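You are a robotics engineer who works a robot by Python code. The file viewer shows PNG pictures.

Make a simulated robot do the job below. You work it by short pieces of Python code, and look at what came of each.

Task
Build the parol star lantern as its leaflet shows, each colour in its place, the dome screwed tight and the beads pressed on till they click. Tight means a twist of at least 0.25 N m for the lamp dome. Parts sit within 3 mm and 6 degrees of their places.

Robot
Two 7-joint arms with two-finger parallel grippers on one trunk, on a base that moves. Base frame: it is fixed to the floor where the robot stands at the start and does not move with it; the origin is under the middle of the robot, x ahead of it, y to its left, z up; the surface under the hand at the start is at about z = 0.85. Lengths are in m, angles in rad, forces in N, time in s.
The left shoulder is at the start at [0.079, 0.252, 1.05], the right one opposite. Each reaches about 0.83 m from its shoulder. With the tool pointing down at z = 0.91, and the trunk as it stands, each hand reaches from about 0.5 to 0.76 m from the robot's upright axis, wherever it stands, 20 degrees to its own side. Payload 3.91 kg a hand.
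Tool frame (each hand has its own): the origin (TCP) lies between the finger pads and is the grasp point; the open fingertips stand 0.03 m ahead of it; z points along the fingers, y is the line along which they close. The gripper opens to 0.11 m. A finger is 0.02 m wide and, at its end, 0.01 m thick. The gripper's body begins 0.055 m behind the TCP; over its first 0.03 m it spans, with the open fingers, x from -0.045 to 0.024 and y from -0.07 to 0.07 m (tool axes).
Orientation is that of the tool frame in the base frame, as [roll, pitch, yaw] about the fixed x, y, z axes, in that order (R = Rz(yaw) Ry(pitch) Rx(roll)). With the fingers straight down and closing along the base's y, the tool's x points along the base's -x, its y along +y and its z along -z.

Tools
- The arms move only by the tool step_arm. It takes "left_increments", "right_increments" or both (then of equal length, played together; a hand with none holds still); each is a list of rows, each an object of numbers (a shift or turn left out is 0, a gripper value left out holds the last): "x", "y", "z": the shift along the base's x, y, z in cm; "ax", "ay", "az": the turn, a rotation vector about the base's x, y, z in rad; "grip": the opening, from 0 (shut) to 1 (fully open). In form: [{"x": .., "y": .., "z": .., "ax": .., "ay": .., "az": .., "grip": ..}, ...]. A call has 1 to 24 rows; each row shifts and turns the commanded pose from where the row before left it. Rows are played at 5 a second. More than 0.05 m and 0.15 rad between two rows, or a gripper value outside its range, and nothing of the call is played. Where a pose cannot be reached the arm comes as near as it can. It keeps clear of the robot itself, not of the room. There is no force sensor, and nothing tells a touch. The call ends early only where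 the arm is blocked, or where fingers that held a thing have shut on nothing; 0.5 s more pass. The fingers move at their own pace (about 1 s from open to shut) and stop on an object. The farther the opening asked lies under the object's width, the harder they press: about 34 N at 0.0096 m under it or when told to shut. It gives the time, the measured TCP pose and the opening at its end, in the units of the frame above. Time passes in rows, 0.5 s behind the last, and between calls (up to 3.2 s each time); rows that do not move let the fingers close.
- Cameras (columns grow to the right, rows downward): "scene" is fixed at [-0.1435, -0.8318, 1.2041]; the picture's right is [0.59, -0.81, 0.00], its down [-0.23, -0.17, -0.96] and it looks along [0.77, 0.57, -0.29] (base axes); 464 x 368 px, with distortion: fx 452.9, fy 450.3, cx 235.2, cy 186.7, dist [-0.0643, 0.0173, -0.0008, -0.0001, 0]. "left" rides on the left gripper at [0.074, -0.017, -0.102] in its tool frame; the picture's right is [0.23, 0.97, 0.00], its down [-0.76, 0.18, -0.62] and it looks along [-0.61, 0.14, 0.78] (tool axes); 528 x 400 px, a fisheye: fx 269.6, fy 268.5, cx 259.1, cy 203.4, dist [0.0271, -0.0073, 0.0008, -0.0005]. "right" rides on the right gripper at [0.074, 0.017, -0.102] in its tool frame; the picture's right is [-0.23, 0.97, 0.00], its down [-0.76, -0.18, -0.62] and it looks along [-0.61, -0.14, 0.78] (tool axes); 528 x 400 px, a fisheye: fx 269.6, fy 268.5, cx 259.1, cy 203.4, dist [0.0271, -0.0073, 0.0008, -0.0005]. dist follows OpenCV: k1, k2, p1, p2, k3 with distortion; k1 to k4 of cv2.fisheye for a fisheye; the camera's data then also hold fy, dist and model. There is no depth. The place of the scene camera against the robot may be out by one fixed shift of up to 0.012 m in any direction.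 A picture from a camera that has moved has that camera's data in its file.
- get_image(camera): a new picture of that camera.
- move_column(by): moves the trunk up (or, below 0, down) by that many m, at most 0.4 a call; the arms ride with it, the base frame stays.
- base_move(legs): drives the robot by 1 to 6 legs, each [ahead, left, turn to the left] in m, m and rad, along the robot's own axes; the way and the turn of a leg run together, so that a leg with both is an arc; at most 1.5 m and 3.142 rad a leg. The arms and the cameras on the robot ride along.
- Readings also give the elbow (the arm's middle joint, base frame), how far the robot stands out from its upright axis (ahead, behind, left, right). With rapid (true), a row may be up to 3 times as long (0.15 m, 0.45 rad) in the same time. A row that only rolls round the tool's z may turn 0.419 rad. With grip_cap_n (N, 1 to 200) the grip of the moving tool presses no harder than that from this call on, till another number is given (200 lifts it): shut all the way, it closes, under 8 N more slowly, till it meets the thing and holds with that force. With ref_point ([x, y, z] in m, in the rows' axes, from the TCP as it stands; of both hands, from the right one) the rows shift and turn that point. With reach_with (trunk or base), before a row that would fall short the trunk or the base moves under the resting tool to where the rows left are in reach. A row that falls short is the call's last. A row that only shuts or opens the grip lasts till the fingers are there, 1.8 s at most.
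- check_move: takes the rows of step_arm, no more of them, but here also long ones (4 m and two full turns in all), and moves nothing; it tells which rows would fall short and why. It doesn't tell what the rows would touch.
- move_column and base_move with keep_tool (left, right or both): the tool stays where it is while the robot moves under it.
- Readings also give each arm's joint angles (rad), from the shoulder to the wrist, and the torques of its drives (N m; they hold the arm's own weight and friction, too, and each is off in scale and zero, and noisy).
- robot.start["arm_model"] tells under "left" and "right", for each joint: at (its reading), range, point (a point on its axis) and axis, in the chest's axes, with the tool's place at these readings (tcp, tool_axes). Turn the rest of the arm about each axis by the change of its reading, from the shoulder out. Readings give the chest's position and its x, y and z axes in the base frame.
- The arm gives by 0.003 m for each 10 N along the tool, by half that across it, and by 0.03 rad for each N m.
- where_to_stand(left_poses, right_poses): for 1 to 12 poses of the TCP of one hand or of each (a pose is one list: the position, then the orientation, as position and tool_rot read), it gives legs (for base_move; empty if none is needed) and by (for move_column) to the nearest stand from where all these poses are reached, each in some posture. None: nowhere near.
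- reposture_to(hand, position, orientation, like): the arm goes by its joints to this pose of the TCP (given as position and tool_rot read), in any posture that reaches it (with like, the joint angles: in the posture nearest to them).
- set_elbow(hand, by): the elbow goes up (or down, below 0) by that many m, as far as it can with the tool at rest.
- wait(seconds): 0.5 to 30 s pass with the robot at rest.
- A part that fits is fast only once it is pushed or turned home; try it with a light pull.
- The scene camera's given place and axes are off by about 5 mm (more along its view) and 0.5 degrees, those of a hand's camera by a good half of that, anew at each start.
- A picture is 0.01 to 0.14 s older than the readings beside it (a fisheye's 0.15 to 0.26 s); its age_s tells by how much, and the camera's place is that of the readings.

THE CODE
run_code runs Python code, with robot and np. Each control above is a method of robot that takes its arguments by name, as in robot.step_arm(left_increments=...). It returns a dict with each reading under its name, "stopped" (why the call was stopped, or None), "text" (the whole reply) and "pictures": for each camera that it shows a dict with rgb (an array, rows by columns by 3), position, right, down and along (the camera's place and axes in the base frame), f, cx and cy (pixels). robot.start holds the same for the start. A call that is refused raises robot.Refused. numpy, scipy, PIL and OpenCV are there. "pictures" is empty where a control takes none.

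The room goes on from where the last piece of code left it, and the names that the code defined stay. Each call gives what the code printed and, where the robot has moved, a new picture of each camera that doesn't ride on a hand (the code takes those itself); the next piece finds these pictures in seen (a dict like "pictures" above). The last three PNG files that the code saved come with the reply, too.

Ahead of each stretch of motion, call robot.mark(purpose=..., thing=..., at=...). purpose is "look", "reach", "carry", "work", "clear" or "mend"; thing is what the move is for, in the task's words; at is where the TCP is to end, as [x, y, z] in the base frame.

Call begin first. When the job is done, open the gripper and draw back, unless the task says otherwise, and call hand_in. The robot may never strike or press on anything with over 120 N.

Request:
begin()

```text
The code runs in /workdir/runs/start0.
time_s: 0.0
left_position: [0.4261, -0.0723, 1.1375]
left_tool_rot: [-3.141, -0.001, -3.141]
left_finger_gap: 0.1099
left_joint angles: [2.543, -0.077, -1.176, 1.274, -1.264, 2.011, -1.641]
left_joint torques: [14.3, 3.45, 5.91, -2.51, -0.01, -0.18, -0.02]
left_elbow: [0.3795, 0.1979, 1.1908]
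right_position: [0.2883, -0.407, 1.1737]
right_tool_rot: [3.14, 0.002, -3.141]
right_finger_gap: 0.1097
right_joint angles: [0.981, 2.173, 0.251, 1.96, 2.403, -1.904, 0.489]
right_joint torques: [2.88, 9.88, 5.19, -4.63, 0.06, 0.03, -0.04]
right_elbow: [0.0285, -0.5244, 1.2438]
trunk travel left (down, up): [-0.312, 0.202]
robot x, y, heading: [-0.0017, 0.0017, -0.003]
stands out: [0.477, 0.314, 0.311, 0.602]
chest position: [0.0626, 0.0, 1.0603]
chest axes: [[0.8391, 0.0, -0.5439], [0.0, 1.0, 0.0], [0.5439, 0.0, 0.8391]]
at 0 s; pictures: scene
```

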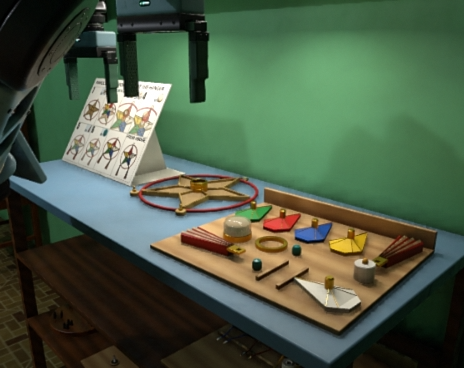

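```python
from PIL import Image
import cv2, json
print(robot.start.keys())
print(robot.start['arm_model'])
def save(p,name,s=2):
    im=Image.fromarray(np.asarray(p['rgb']).astype(np.uint8)); im=im.resize((im.width*s,im.height*s),Image.LANCZOS); im.save(name)
P0={}
for c in ['scene','left','right']:
    r=robot.get_image(camera=c); p=r['pictures'][c]; P0[c]=p
    print(c,{k:v for k,v in p.items() if k!='rgb'})
    save(p,c+'.png',3 if c=='scene' else 2)
```

```text
dict_keys(['stopped', 'text', 'time_s', 'left_position', 'left_tool_rot', 'left_finger_gap', 'left_joint angles', 'left_joint torques', 'left_elbow', 'right_position', 'right_tool_rot', 'right_finger_gap', 'right_joint angles', 'right_joint torques', 'right_elbow', 'trunk travel left (down, up)', 'robot x, y, heading', 'stands out', 'chest position', 'chest axes', 'pictures', 'arm_model'])
{'left': {'at': [2.54329, -0.07767, -1.176, 1.27461, -1.26362, 2.00992, -1.64026], 'range': [[-1.15192, 2.96706], [-0.40143, 2.56563], [-2.56563, 2.56563], [0.03491, 2.51327], [-2.86234, 2.86234], [-2.00713, 2.00713], [-3.00197, 3.00197]], 'point': [[0.02, 0.182, 0.0], [0.02, 0.252, 0.0], [0.0761, 0.2443, 0.0822], [0.1961, 0.1986, 0.2789], [0.1978, 0.1157, 0.3396], [0.1605, -0.0729, 0.4213], [0.1905, -0.0729, 0.3751]], 'axis': [[0.0, -1.0, 0.0], [-0.8263, 0.0, 0.5632], [-0.5615, 0.0775, -0.8238], [0.746, -0.3834, -0.5446], [0.1786, 0.9029, -0.3911], [0.8371, 0.0695, 0.5426], [-0.544, 0.0001, 0.8391]], 'slides': [False, False, False, False, False, False, False], 'tcp': [0.2639, -0.073, 0.2619], 'tool_axes': [[-0.8391, -0.0001, -0.544], [0.0, 1.0, -0.0002], [0.544, -0.0001, -0.8391]]}, 'right': {'at': [0.9807, 2.17311, 0.2508, 1.96035, 2.40332, -1.90363, 0.48869], 'range': [[-1.15192, 2.96706], [-0.40143, 2.56563], [-2.56563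, 2.56563], [0.03491, 2.51327], [-2.86234, 2.86234], [-2.00713, 2.00713], [-3.00197, 3.00197]], 'point': [[0.02, -0.182, 0.0], [0.02, -0.252, 0.0], [-0.027, -0.3343, 0.0315], [-0.1256, -0.522, 0.1325], [-0.0833, -0.4997, 0.2235], [0.0254, -0.4072, 0.376], [0.0554, -0.4071, 0.3299]], 'axis': [[0.0, -1.0, 0.0], [-0.5565, 0.0, -0.8309], [-0.4707, -0.8241, 0.3152], [-0.8014, 0.5488, 0.238], [0.5203, 0.4431, 0.7301], [0.394, -0.883, 0.2551], [0.5461, 0.0017, -0.8377]], 'slides': [False, False, False, False, False, False, False], 'tcp': [0.1292, -0.4069, 0.2168], 'tool_axes': [[-0.8377, 0.0001, -0.5461], [-0.0008, 1.0, 0.0015], [0.5461, 0.0017, -0.8377]]}}
scene {'position': array([-0.1435, -0.8318,  1.2041]), 'right': array([ 0.5908, -0.8068,  0.    ]), 'down': array([-0.2334, -0.1709, -0.9572]), 'along': array([ 0.7723,  0.5655, -0.2893]), 'f': 452.9, 'cx': 235.2, 'cy': 186.7, 'fy': 450.3, 'dist': array([-0.0643,  0.0173, -0.0008, -0.0001,  0.    ]), 'model': 'radial', 'age_s': 0.12}
left {'position': array([ 0.3521, -0.0891,  1.239 ]), 'right': array([-2.279e-01,  9.737e-01, -6.000e-04]), 'down': array([0.761 , 0.1784, 0.6237]), 'along': array([ 0.6073,  0.1417, -0.7816]), 'f': 269.6, 'cx': 259.1, 'cy': 203.4, 'fy': 268.5, 'dist': array([ 0.0271, -0.0073,  0.0008, -0.0005]), 'model': 'fisheye', 'age_s': 0.192}
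right {'position': array([ 0.2163, -0.3897,  1.2763]), 'right': array([0.2264, 0.974 , 0.0031]), 'down': array([ 0.7605, -0.1787,  0.6243]), 'along': array([ 0.6086, -0.139 , -0.7812]), 'f': 269.6, 'cx': 259.1, 'cy': 203.4, 'fy': 268.5, 'dist': array([ 0.0271, -0.0073,  0.0008, -0.0005]), 'model': 'fisheye', 'age_s': 0.164}
at 0 s; pictures: scene.png, left.png, right.png
```

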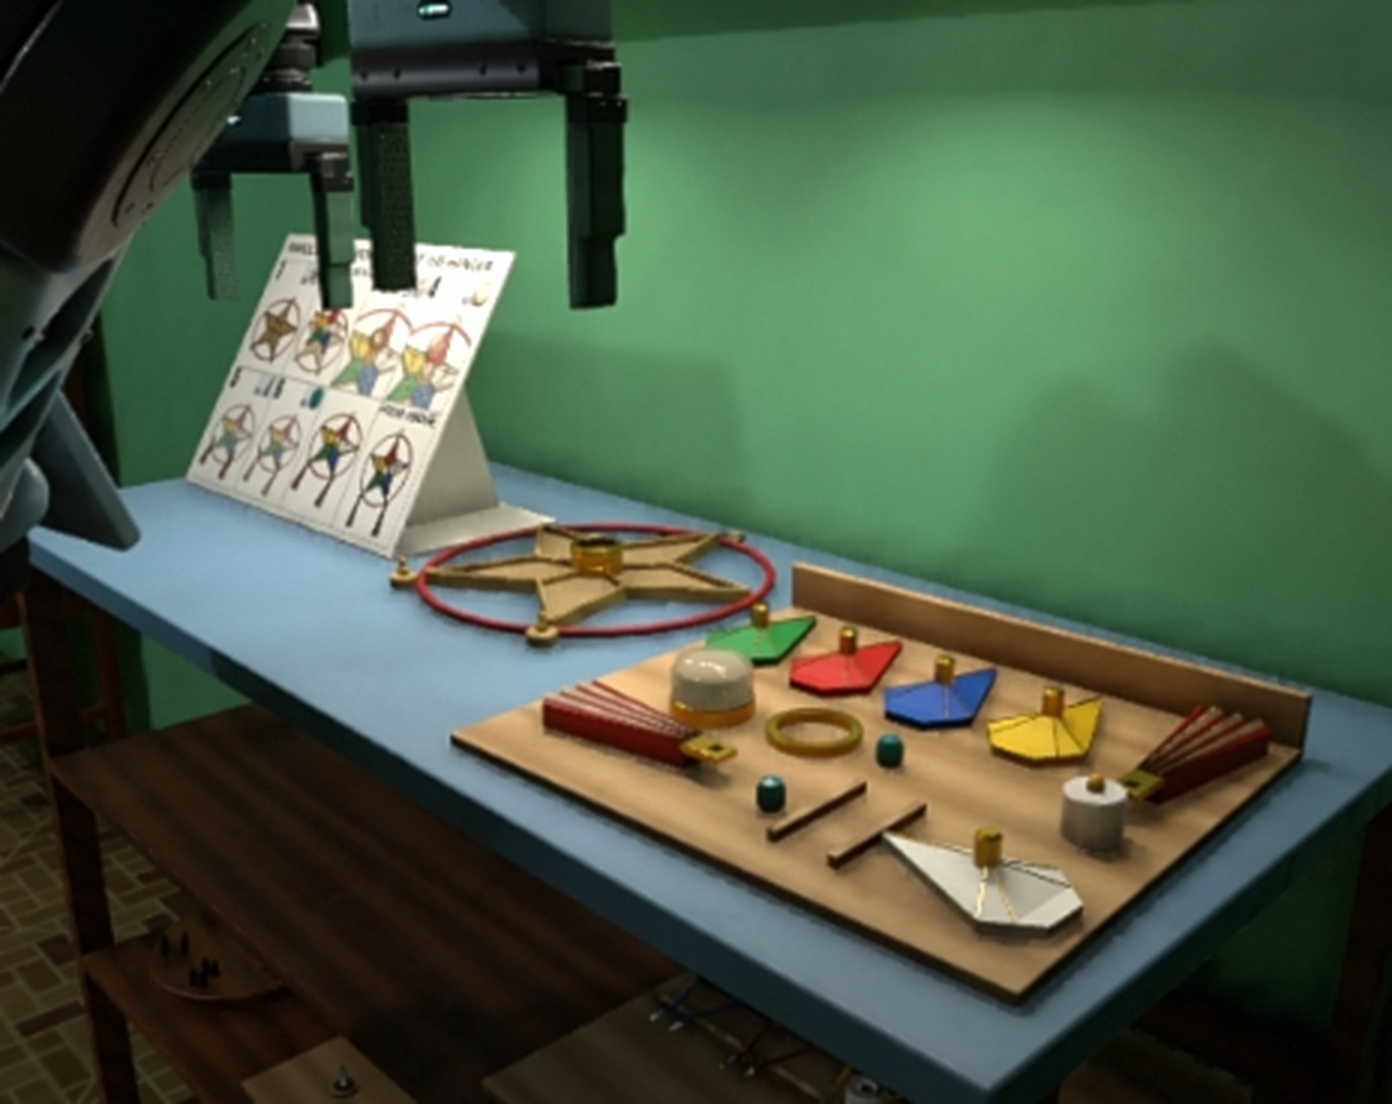

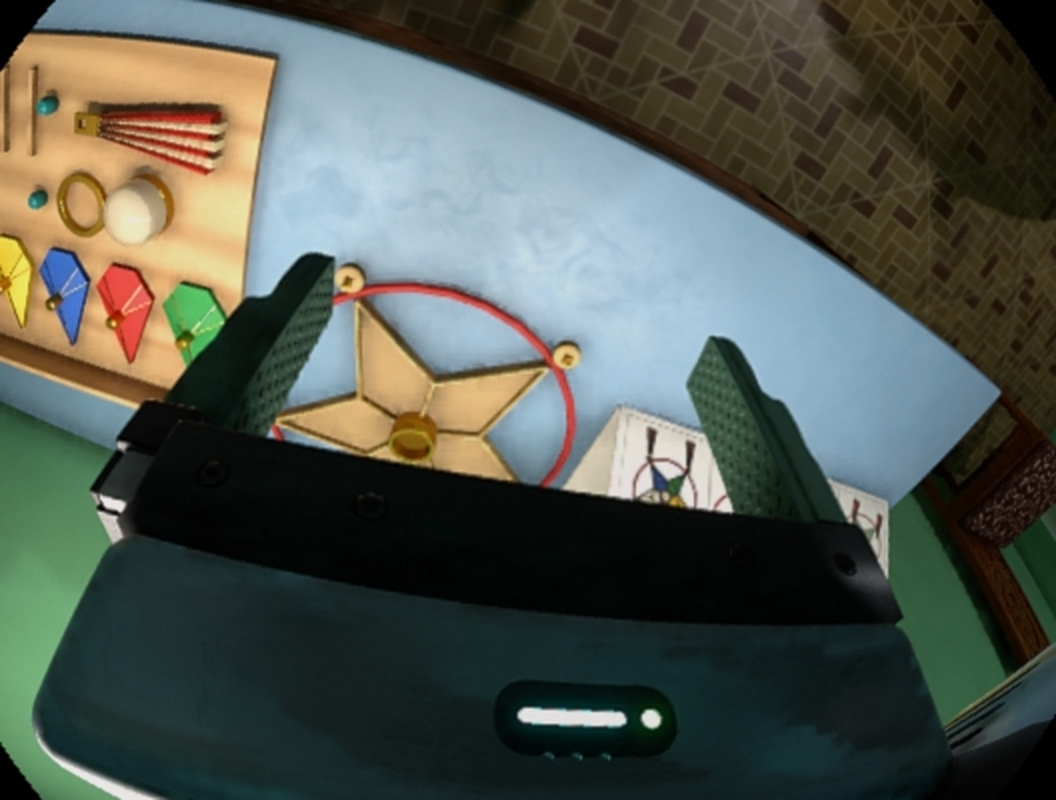

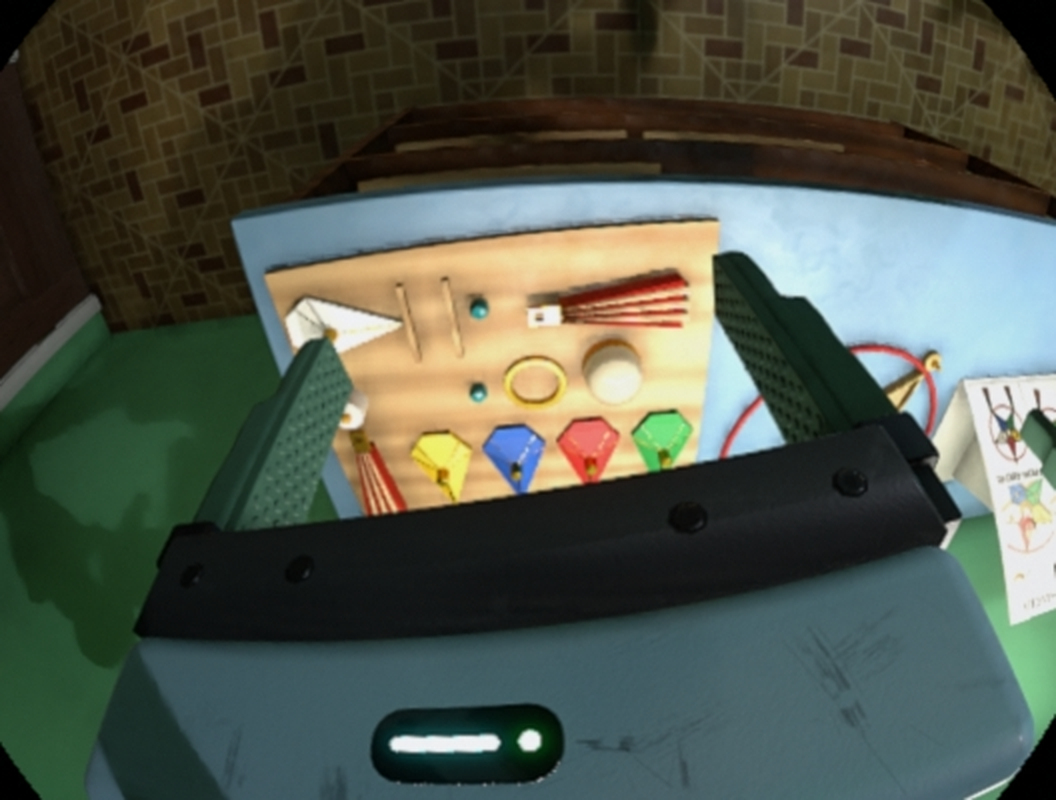

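```python
from scipy.spatial.transform import Rotation as Rot
from scipy.optimize import least_squares
def camR(p): 
    M=np.array([p['right'],p['down'],p['along']],float).T
    u,s,vt=np.linalg.svd(M); return u@vt
def camK(p): return np.array([[p['f'],0,p['cx']],[0,p['fy'],p['cy']],[0,0,1]],float)
def proj(p,X):
    X=np.atleast_2d(np.asarray(X,float)); c=(X-np.array(p['position']))@camR(p)
    d=np.array(p['dist'],float)
    if p['model']=='fisheye':
        r=np.hypot(c[:,0],c[:,1])+1e-12; th=np.arctan2(r,c[:,2])
        td=th*(1+d[0]*th**2+d[1]*th**4+d[2]*th**6+d[3]*th**8)
        x=c[:,0]/r*td; y=c[:,1]/r*td
    else:
        a=c[:,0]/c[:,2]; b=c[:,1]/c[:,2]; r2=a*a+b*b; k=1+d[0]*r2+d[1]*r2**2+d[4]*r2**3
        x=a*k+2*d[2]*a*b+d[3]*(r2+2*a*a); y=b*k+d[2]*(r2+2*b*b)+2*d[3]*a*b
    return np.stack([p['f']*x+p['cx'],p['fy']*y+p['cy']],1)
def ray(p,uv):
    uv=np.atleast_2d(np.asarray(uv,float))
    if p['model']=='fisheye':
        d=p['dist']; x=(uv[:,0]-p['cx'])/p['f']; y=(uv[:,1]-p['cy'])/p['fy']; td=np.hypot(x,y)+1e-12; th=td.copy()
        for i in range(20): th=td/(1+d[0]*th**2+d[1]*th**4+d[2]*th**6+d[3]*th**8)
        c=np.stack([x/td*np.sin(th),y/td*np.sin(th),np.cos(th)],1)
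    else:
        n=cv2.undistortPoints(uv.reshape(-1,1,2),camK(p),np.array(p['dist'],float)).reshape(-1,2)
        c=np.c_[n,np.ones(len(n))]; c/=np.linalg.norm(c,axis=1)[:,None]
    return c@camR(p).T
def onz(p,uv,z):
    d=ray(p,uv); o=np.array(p['position']); t=(z-o[2])/d[:,2]; return o+d*t[:,None]
def tri(obs):
    A=np.zeros((3,3)); b=np.zeros(3)
    for p,uv in obs:
        d=ray(p,uv)[0]; M=np.eye(3)-np.outer(d,d); A+=M; b+=M@np.array(p['position'])
    X=np.linalg.solve(A,b)
    return X,[np.round(proj(p,X)[0]-np.array(uv),1) for p,uv in obs]
def plane_view(p,o,ex,ey,w,h,res):
    # pixel (i,j) -> o+ex*i*res+ey*j*res
    I,J=np.meshgrid(np.arange(w),np.arange(h))
    X=np.array(o)+I.reshape(-1,1)*res*np.array(ex)+J.reshape(-1,1)*res*np.array(ey)
    uv=proj(p,X).astype(np.float32)
    return cv2.remap(np.asarray(p['rgb']).astype(np.uint8),uv[:,0].reshape(h,w),uv[:,1].reshape(h,w),cv2.INTER_CUBIC)
def top(p,xr,yr,z,res=0.0005,name=None,grid=0.05):
    # up = +x, left = +y
    w=int((yr[1]-yr[0])/res); h=int((xr[1]-xr[0])/res)
    im=plane_view(p,[xr[1],yr[1],z],[0,-1,0],[-1,0,0],w,h,res).copy()
    if grid:
        ov=im.copy()
        for x in np.arange(np.ceil(xr[0]/grid)*grid,xr[1],grid):
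            j=int(round((xr[1]-x)/res)); cv2.line(ov,(0,j),(w,j),(255,255,255),1); cv2.putText(im,'%.3f'%x,(2,j-2),0,0.45,(255,0,255),1);cv2.putText(ov,'%.3f'%x,(2,j-2),0,0.45,(255,0,255),1)
        for y in np.arange(np.ceil(yr[0]/grid)*grid,yr[1],grid):
            i=int(round((yr[1]-y)/res)); cv2.line(ov,(i,0),(i,h),(255,255,255),1); cv2.putText(im,'%.3f'%y,(i+2,12),0,0.45,(255,0,255),1);cv2.putText(ov,'%.3f'%y,(i+2,12),0,0.45,(255,0,255),1)
        im=cv2.addWeighted(im,0.7,ov,0.3,0)
    if name: Image.fromarray(im).save(name)
    return im
def crop(p,u0,v0,u1,v1,name,s=None,pts=None):
    a=np.asarray(p['rgb']).astype(np.uint8)
    s=s or max(1,int(1000/max(u1-u0,v1-v0)))
    im=cv2.resize(a[v0:v1,u0:u1],None,fx=s,fy=s,interpolation=cv2.INTER_CUBIC)
    step=10 if (u1-u0)<200 else 20
    for u in range((u0//step+1)*step,u1,step):
        i=int((u-u0+0.5)*s); cv2.line(im,(i,0),(i,6),(255,0,255),1); cv2.putText(im,str(u),(i-10,18),0,0.4,(255,0,255),1)
    for v in range((v0//step+1)*step,v1,step):
        j=int((v-v0+0.5)*s); cv2.line(im,(0,j),(6,j),(255,0,255),1); cv2.putText(im,str(v),(8,j+4),0,0.4,(255,0,255),1)
    if pts is not None:
        for u,v in pts: cv2.circle(im,(int((u-u0+0.5)*s),int((v-v0+0.5)*s)),2,(0,255,255),-1)
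    if name: Image.fromarray(im).save(name)
    return im
crop(P0['scene'],55,70,185,195,'a.png')
top(P0['left'],(0.25,0.85),(-0.65,0.45),0.855,0.001,'b.png')
top(P0['right'],(0.25,0.85),(-0.75,0.35),0.855,0.001,'c.png')
S=P0['scene']
print(onz(S,np.array([[188,480],[390,556],[553,521],[452,742],[1017,1002],[1305,752]])/3-.33,0.85))
print(tri([(S,(402/3-.33,580/3-.33)),(P0['left'],(567/2-.25,355/2-.25)),(P0['right'],(933/2-.25,361/2-.25))]))
print(tri([(S,(452/3-.33,738/3-.33)),(P0['left'],(277/2-.25,58/2-.25)),(P0['right'],(719/2-.25,221/2-.25))]))
print(tri([(S,(390/3-.33,556/3-.33)),(P0['left'],(620/2-.25,406/2-.25)),(P0['right'],(965/2-.25,379/2-.25))]))
print(tri([(S,(515/3-.33,252/3-.33)),(P0['right'],(1011/2-.25,624/2-.25))]))
```

```text
[[ 0.7115927   0.52487352  0.85      ]
 [ 0.64354024  0.10364083  0.85      ]
 [ 0.82347515  0.06659254  0.85      ]
 [ 0.39007065 -0.24365076  0.85      ]
 [ 0.34314781 -0.64291085  0.85      ]
 [ 0.68871372 -0.68178211  0.85      ]]
(array([0.57828699, 0.00626972, 0.86291573]), [array([ 1.8, -0.4]), array([ 0.9, -1.1]), array([ 0.7, -0.6])])
(array([ 0.38594195, -0.25316182,  0.85621337]), [array([1.8, 0.3]), array([-0.6, -0.5]), array([ 1.8, -1. ])])
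(array([0.61806355, 0.06831608, 0.8635774 ]), [array([ 1.2, -0.4]), array([ 1.2, -1.4]), array([0.2, 0. ])])
(array([0.74119687, 0.0237778 , 1.12208139]), [array([ 0.4, -0.3]), array([ 0.2, -0.5])])
at 0 s; pictures: a.png, b.png, c.png
```

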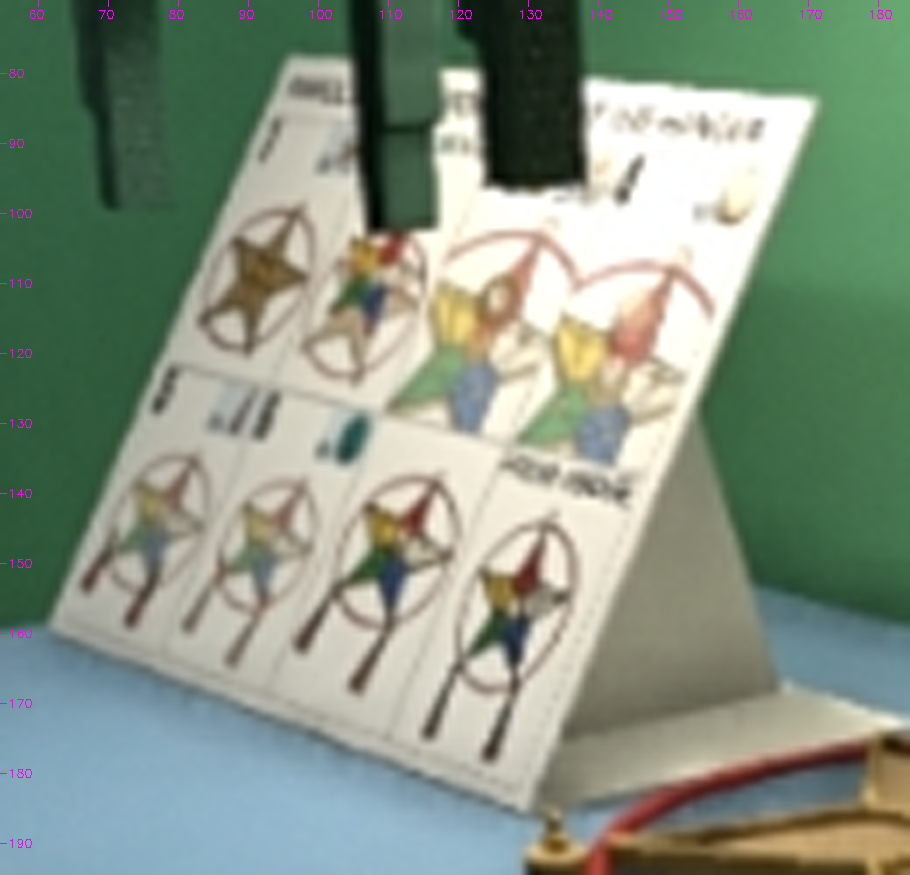

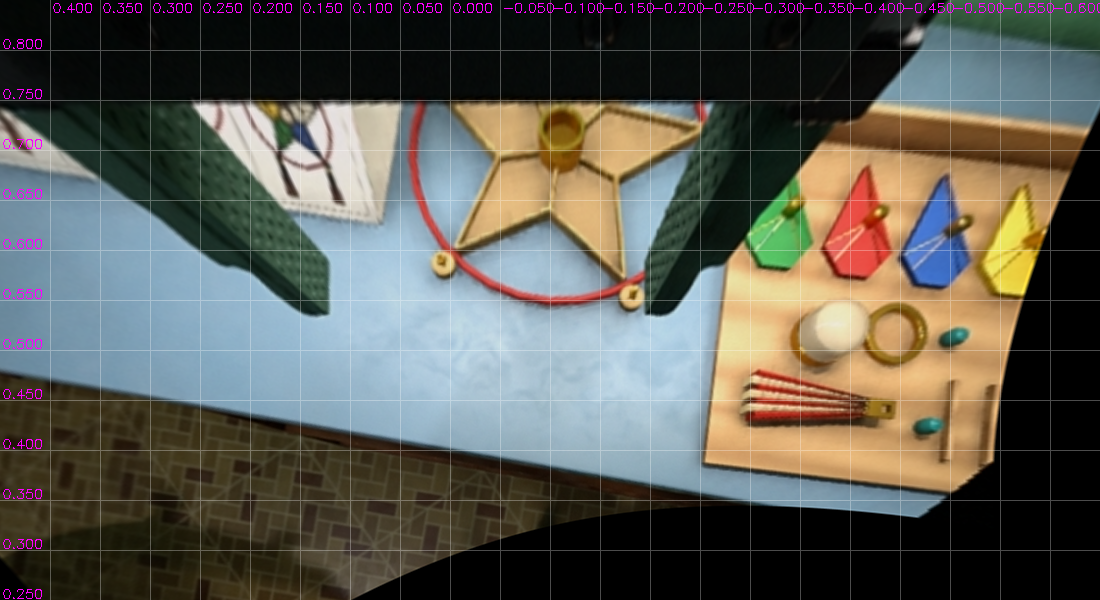

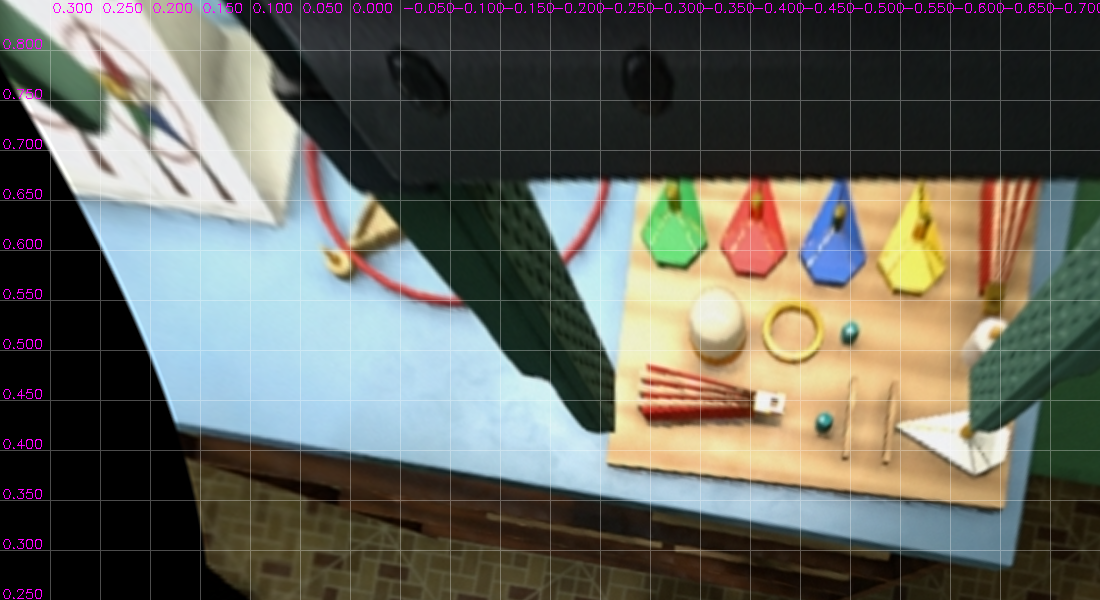

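```python
ST=dict(robot.start)
def Rm(rpy): return Rot.from_euler('xyz',rpy)
DOWN=Rot.from_matrix(np.diag([-1.,1,-1]))
def ori(yaw=0,tilt=0,side=0):
    # degrees; tilt>0: fingers point forward (before yaw)
    return Rot.from_euler('z',yaw,degrees=True)*Rot.from_euler('y',-tilt,degrees=True)*Rot.from_euler('x',side,degrees=True)*DOWN
CMD={h:[np.array(ST[h+'_position'],float),Rm(ST[h+'_tool_rot'])] for h in ['left','right']}
def meas(h): return np.array(ST[h+'_position'],float),Rm(ST[h+'_tool_rot'])
def mkrows(h,wps,start=None):
    # wps: list of dict(p,R,g,v (m per row),w (rad per row), n)
    p,R=start if start else CMD[h]; rows=[]
    for w in wps:
        p2=np.array(w.get('p',p),float); R2=w.get('R',R)
        d=p2-p; rv=(R2*R.inv()).as_rotvec()
        n=w.get('n') or max(1,int(np.ceil(max(np.linalg.norm(d)/w.get('v',0.04),np.linalg.norm(rv)/w.get('w',0.14))-1e-9)))
        for i in range(n):
            r=dict(x=d[0]/n*100,y=d[1]/n*100,z=d[2]/n*100,ax=rv[0]/n,ay=rv[1]/n,az=rv[2]/n)
            r={k:float(v) for k,v in r.items()}
            if 'g' in w and i==0: r['grip']=float(np.clip(w['g']/0.11,0,1))
            rows.append(r)
        p,R=p2,R2
    return rows,p,R
def chk(h,wps):
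    rows,p,R=mkrows(h,[dict(w,n=1) for w in wps])
    r=robot.check_move(**{h+'_increments':rows}); print(r['text']); return r
def report(h):
    p,R=meas(h)
    print(h,'t',ST['time_s'],'pos',np.round(p,4),'err mm',np.round((p-CMD[h][0])*1000,1),'rot err deg',np.round(np.degrees((R*CMD[h][1].inv()).as_rotvec()),2),'gap',ST[h+'_finger_gap'],'\n  q',ST[h+'_joint angles'],'tau',ST[h+'_joint torques'],'stopped',ST['stopped'])
def go(h,wps,quiet=False,**kw):
    rows,p,R=mkrows(h,wps)
    for i in range(0,len(rows),24):
        r=robot.step_arm(**{h+'_increments':rows[i:i+24]},**kw); ST.update(r)
        if r['stopped']:
            print('STOPPED',r['text']); CMD[h]=list(meas(h)); return r
    CMD[h]=[p,R]
    if not quiet: report(h)
    return r
PICS={}
def snap(c,key=None,name=None,s=2):
    r=robot.get_image(camera=c); p=r['pictures'][c]
    if c!='scene': p['tcp']=meas(c)
    if key: PICS[key]=p
    if name: save(p,name,s)
    return p
W=[dict(p=[0.54,0.26,1.11],R=ori(-5,48))]
r=chk('left',W); print(r.keys())
```

```text
every row is in reach
dict_keys(['stopped', 'text', 'every row is in reach', 'pictures'])
at 0 s; pictures: scene
```

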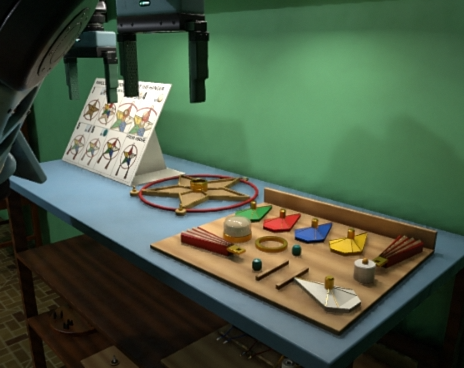

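```python
robot.mark(purpose='look',thing='leaflet',at=[0.54,0.26,1.11])
r=go('left',W); print(r['text'])
p=snap('left','leaf1','a.png')
```

```text
left t 2.3 pos [0.5408 0.2596 1.1085] err mm [ 0.8 -0.4 -1.5] rot err deg [ 0.04 -0.19  0.11] gap 0.1099 
  q [2.48, 1.03, -1.34, 2.1, -1.864, 1.466, -2.154] tau [11.38, -3.45, 6.23, -3.7, -0.74, -0.53, 0.03] stopped None
time_s: 2.3
left_position: [0.5408, 0.2596, 1.1085]
left_tool_rot: [3.14, 0.841, 3.055]
left_finger_gap: 0.1099
left_joint angles: [2.48, 1.03, -1.34, 2.1, -1.864, 1.466, -2.154]
left_joint torques: [11.38, -3.45, 6.23, -3.7, -0.74, -0.53, 0.03]
left_elbow: [0.2611, 0.5202, 1.1223]
right_position: [0.2882, -0.4069, 1.1738]
right_tool_rot: [3.14, 0.004, -3.141]
right_finger_gap: 0.1097
right_joint angles: [0.981, 2.173, 0.251, 1.958, 2.405, -1.904, 0.489]
right_joint torques: [2.56, 10.41, 5.1, -4.5, 0.0, 0.04, -0.03]
right_elbow: [0.0291, -0.5212, 1.2384]
left joints allow a turn about the tool's z of: [0.873, -5.236]
trunk travel left (down, up): [-0.312, 0.202]
robot x, y, heading: [-0.0017, 0.0017, -0.003]
stands out: [0.574, 0.314, 0.592, 0.602]
chest position: [0.0627, 0.0001, 1.0598]
chest axes: [[0.8388, -0.0001, -0.5444], [0.0001, 1.0, 0.0], [0.5444, 0.0, 0.8388]]
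at 2 s; pictures: scene, a.png
```

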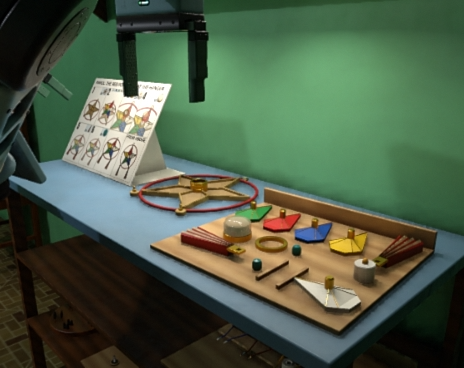

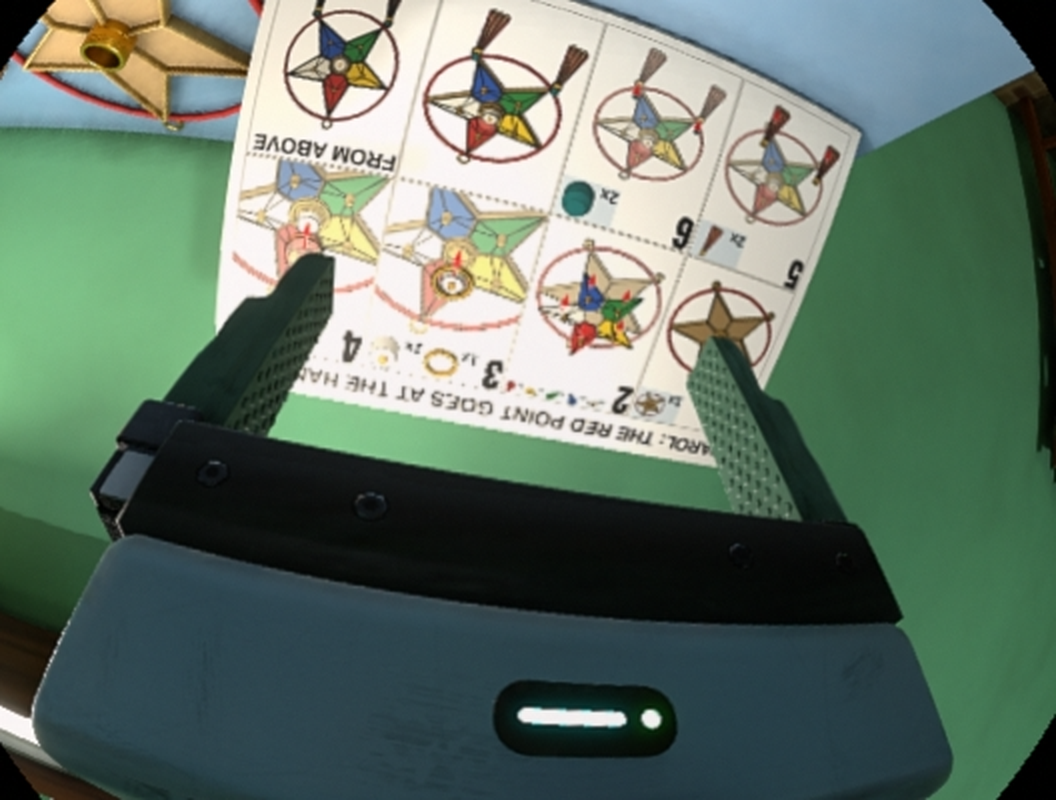

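```python
p=PICS['leaf1']
BL,_=tri([(S,(188/3-.33,480/3-.33)),(p,(861/2-.25,132/2-.25)),(P0['left'],(888/2-.25,500/2-.25))]);print(BL,_)
BR=np.array([0.628,0.068,0.852]);TR=np.array([0.741,0.045,1.12])
ex=BR-BL; ex[2]=0; ex/=np.linalg.norm(ex); ey=BR-TR; ey-=ex*(ey@ex); ey/=np.linalg.norm(ey)
o=BL-ey*0.30
ims=[snap('left') for i in range(6)]
pa=dict(p); pa['rgb']=np.mean([q['rgb'] for q in ims],0)
Image.fromarray(plane_view(pa,o,ex,ey,1400,1000,0.0003)).save('a.png')
Image.fromarray(plane_view(pa,o+ex*0.17,ex,ey,1400,1100,0.00016)).save('b.png')
Image.fromarray(plane_view(pa,o+ey*0.02,ex,ey,1100,1400,0.0002)).save('c.png')
```

```text
[0.68727356 0.47889986 0.8610895 ] [array([1.3, 0. ]), array([ 0.3, -2.2]), array([1.5, 0.6])]
at 2 s; pictures: a.png, b.png, c.png
```

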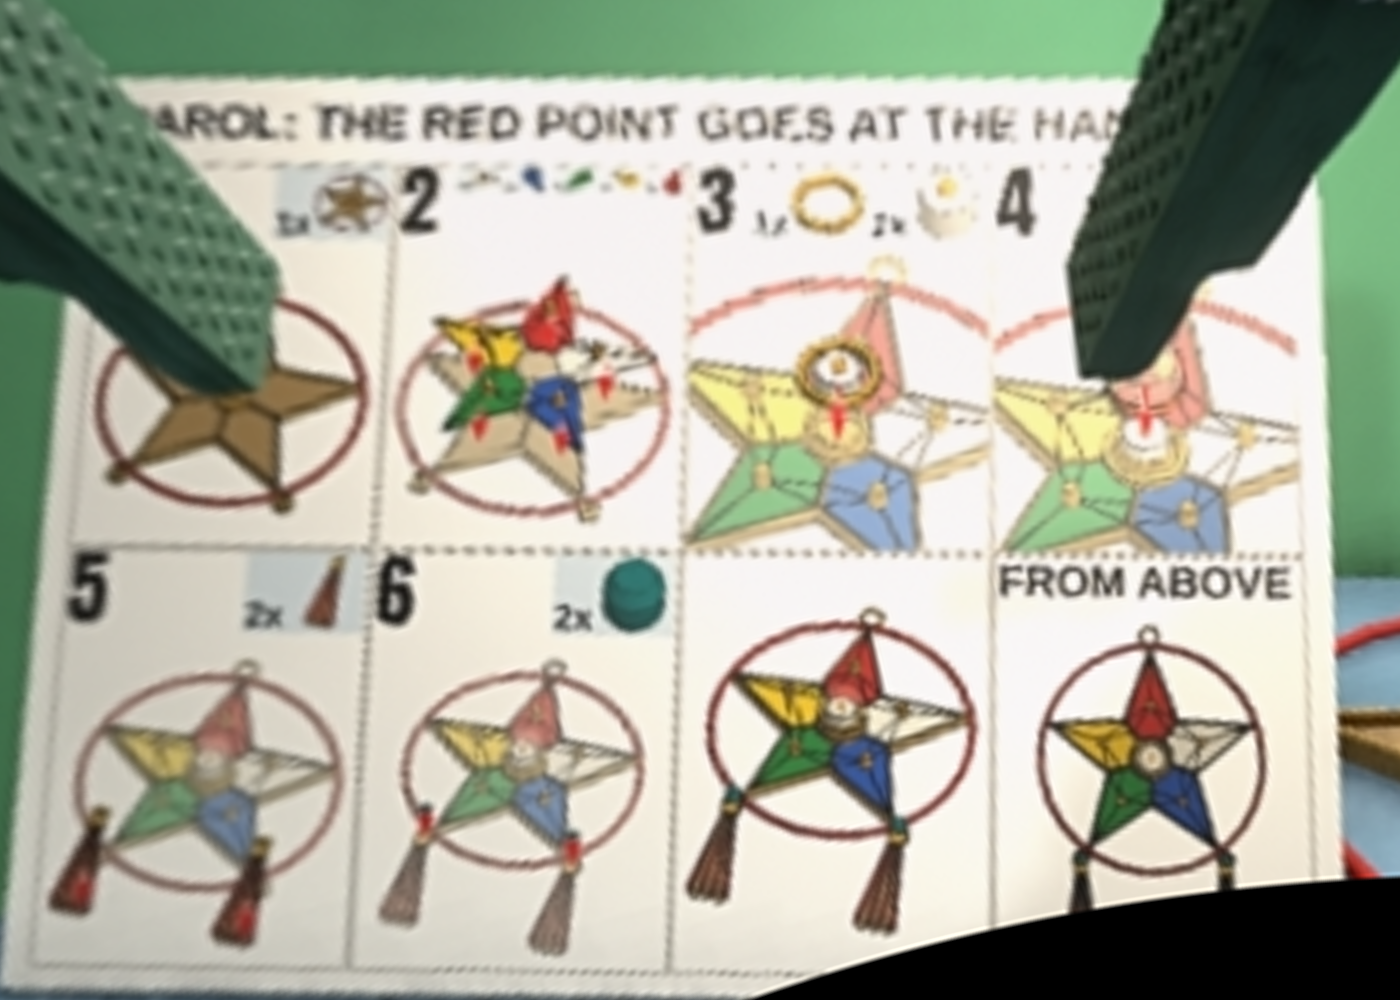

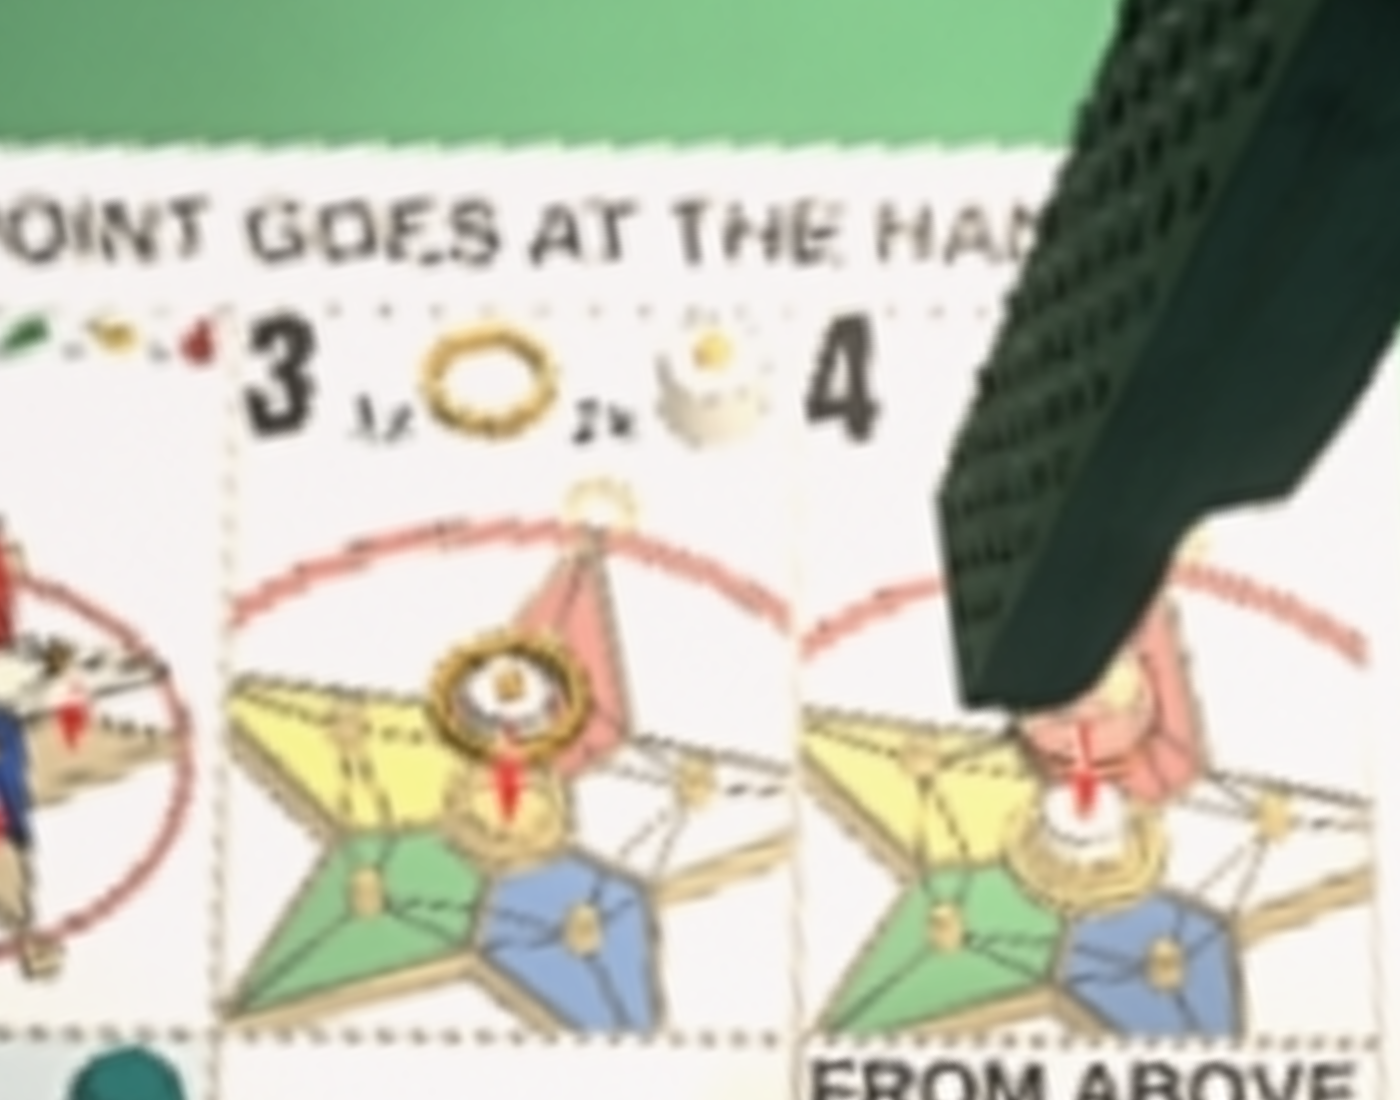

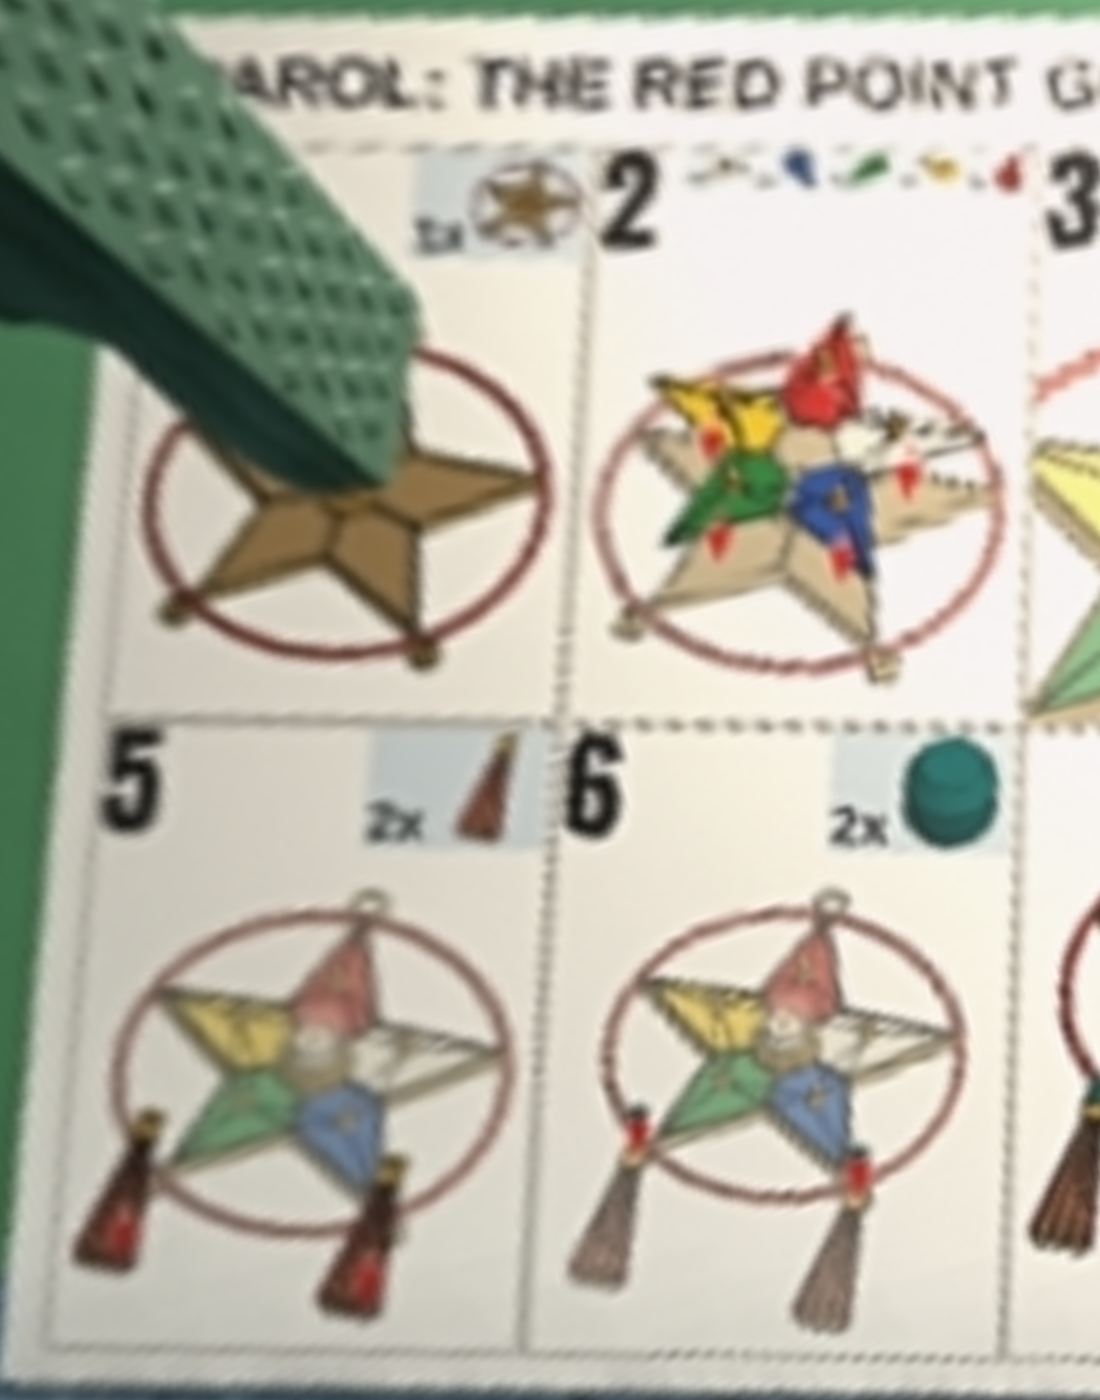

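```python
AM=robot.start['arm_model']
def fk(h,q):
    m=AM[h]; R=np.eye(3); t=np.zeros(3); pts=[]
    for i in range(7):
        a=np.array(m['axis'][i]); a=a/np.linalg.norm(a); pt=np.array(m['point'][i])
        pts.append(R@pt+t)
        Ri=Rot.from_rotvec(a*(q[i]-m['at'][i])).as_matrix()
        t=R@(pt-Ri@pt)+t; R=R@Ri
    return R@np.array(m['tcp'])+t, R@np.array(m['tool_axes']).T, pts
def chest(): return np.array(ST['chest position']),np.array(ST['chest axes']).T
for h in ['left','right']:
    c,Rc=chest(); p_,R_,pts=fk(h,ST[h+'_joint angles']); print(c+Rc@p_,ST[h+'_position'],Rot.from_matrix(Rc@R_).as_euler('xyz'))
    print(np.round([c+Rc@x for x in pts],3))
def pose(p,R): return [float(x) for x in list(p)+list(R.as_euler('xyz'))]
for ps in [[pose([0.765,-0.12,0.905],ori(0))],
           [pose([0.765,-0.12,0.905],ori(0)),pose([0.72,-0.04,0.905],ori(40)),pose([0.61,-0.56,0.905],ori(-20)),pose([0.41,-0.61,0.905],ori(0)),pose([0.58,-0.64,0.9],ori(0)),pose([0.58,0.0,0.9],ori(0))]]:
    print(robot.where_to_stand(right_poses=ps)['text'])
chk('right',[dict(p=[0.765,-0.12,0.905],R=ori(0))])
chk('right',[dict(p=[0.70,-0.11,0.905],R=ori(0))])
chk('right',[dict(p=[0.73,-0.11,0.905],R=ori(0))])
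S2=snap('scene')
Image.fromarray(plane_view(S2,o,ex,ey,1400,1100,0.0003)).save('a.png')
Image.fromarray(plane_view(P0['left'],o,ex,ey,1400,1100,0.0003)).save('b.png')
a=(255*(np.asarray(S2['rgb'])/255.)**0.5).astype(np.uint8); Image.fromarray(cv2.resize(a,None,fx=3,fy=3,interpolation=cv2.INTER_CUBIC)).save('c.png')
```

```text
[0.54117392 0.25918947 1.10851543] [0.5408, 0.2596, 1.1085] [3.13946681 0.8413113  3.05459963]
[[0.079 0.182 1.049]
 [0.08  0.252 1.049]
 [0.128 0.338 1.066]
 [0.263 0.522 1.12 ]
 [0.323 0.452 1.165]
 [0.4   0.271 1.235]
 [0.441 0.268 1.198]]
[ 0.28907964 -0.40685698  1.17188577] [0.2882, -0.4069, 1.1738] [3.13736221e+00 2.70661249e-03 3.14026882e+00]
[[ 0.079 -0.182  1.049]
 [ 0.079 -0.252  1.049]
 [ 0.057 -0.334  1.101]
 [ 0.029 -0.522  1.239]
 [ 0.114 -0.5    1.293]
 [ 0.289 -0.408  1.362]
 [ 0.289 -0.407  1.307]]
legs: [[0.075, 0.0, 0.0], [0.0, 0.0, 0.524]]
by: 0.0
legs: [[0.075, -0.075, 0.0], [0.0, 0.0, 0.524]]
by: 0.0
right hand would fall short: row 1 (row 1: joint 2 at its end (1 is at the shoulder); short by 0.215 m and 0.0 rad; no clear posture reaches the last pose from here; it does with the base 0.2 m ahead and 0.0 to the left; with reach_with the robot looks for a place from which the rows are in reach)
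right hand would fall short: row 1 (row 1: joint 2 at its end (1 is at the shoulder); short by 0.165 m and 0.0 rad; another posture of the arm reaches the last pose; with reach_with the robot looks for a place from which the rows are in reach)
right hand would fall short: row 1 (row 1: joint 2 at its end (1 is at the shoulder); short by 0.191 m and 0.0 rad; no clear posture reaches the last pose from here; it does with the base 0.1 m ahead and 0.0 to the left; it does with the tool turned by [0.367, -0.367, 0.0] rad about the base axes; with reach_with the robot looks for a place from which the rows are in reach)
at 2 s; pictures: scene, a.png, b.png, c.png
```

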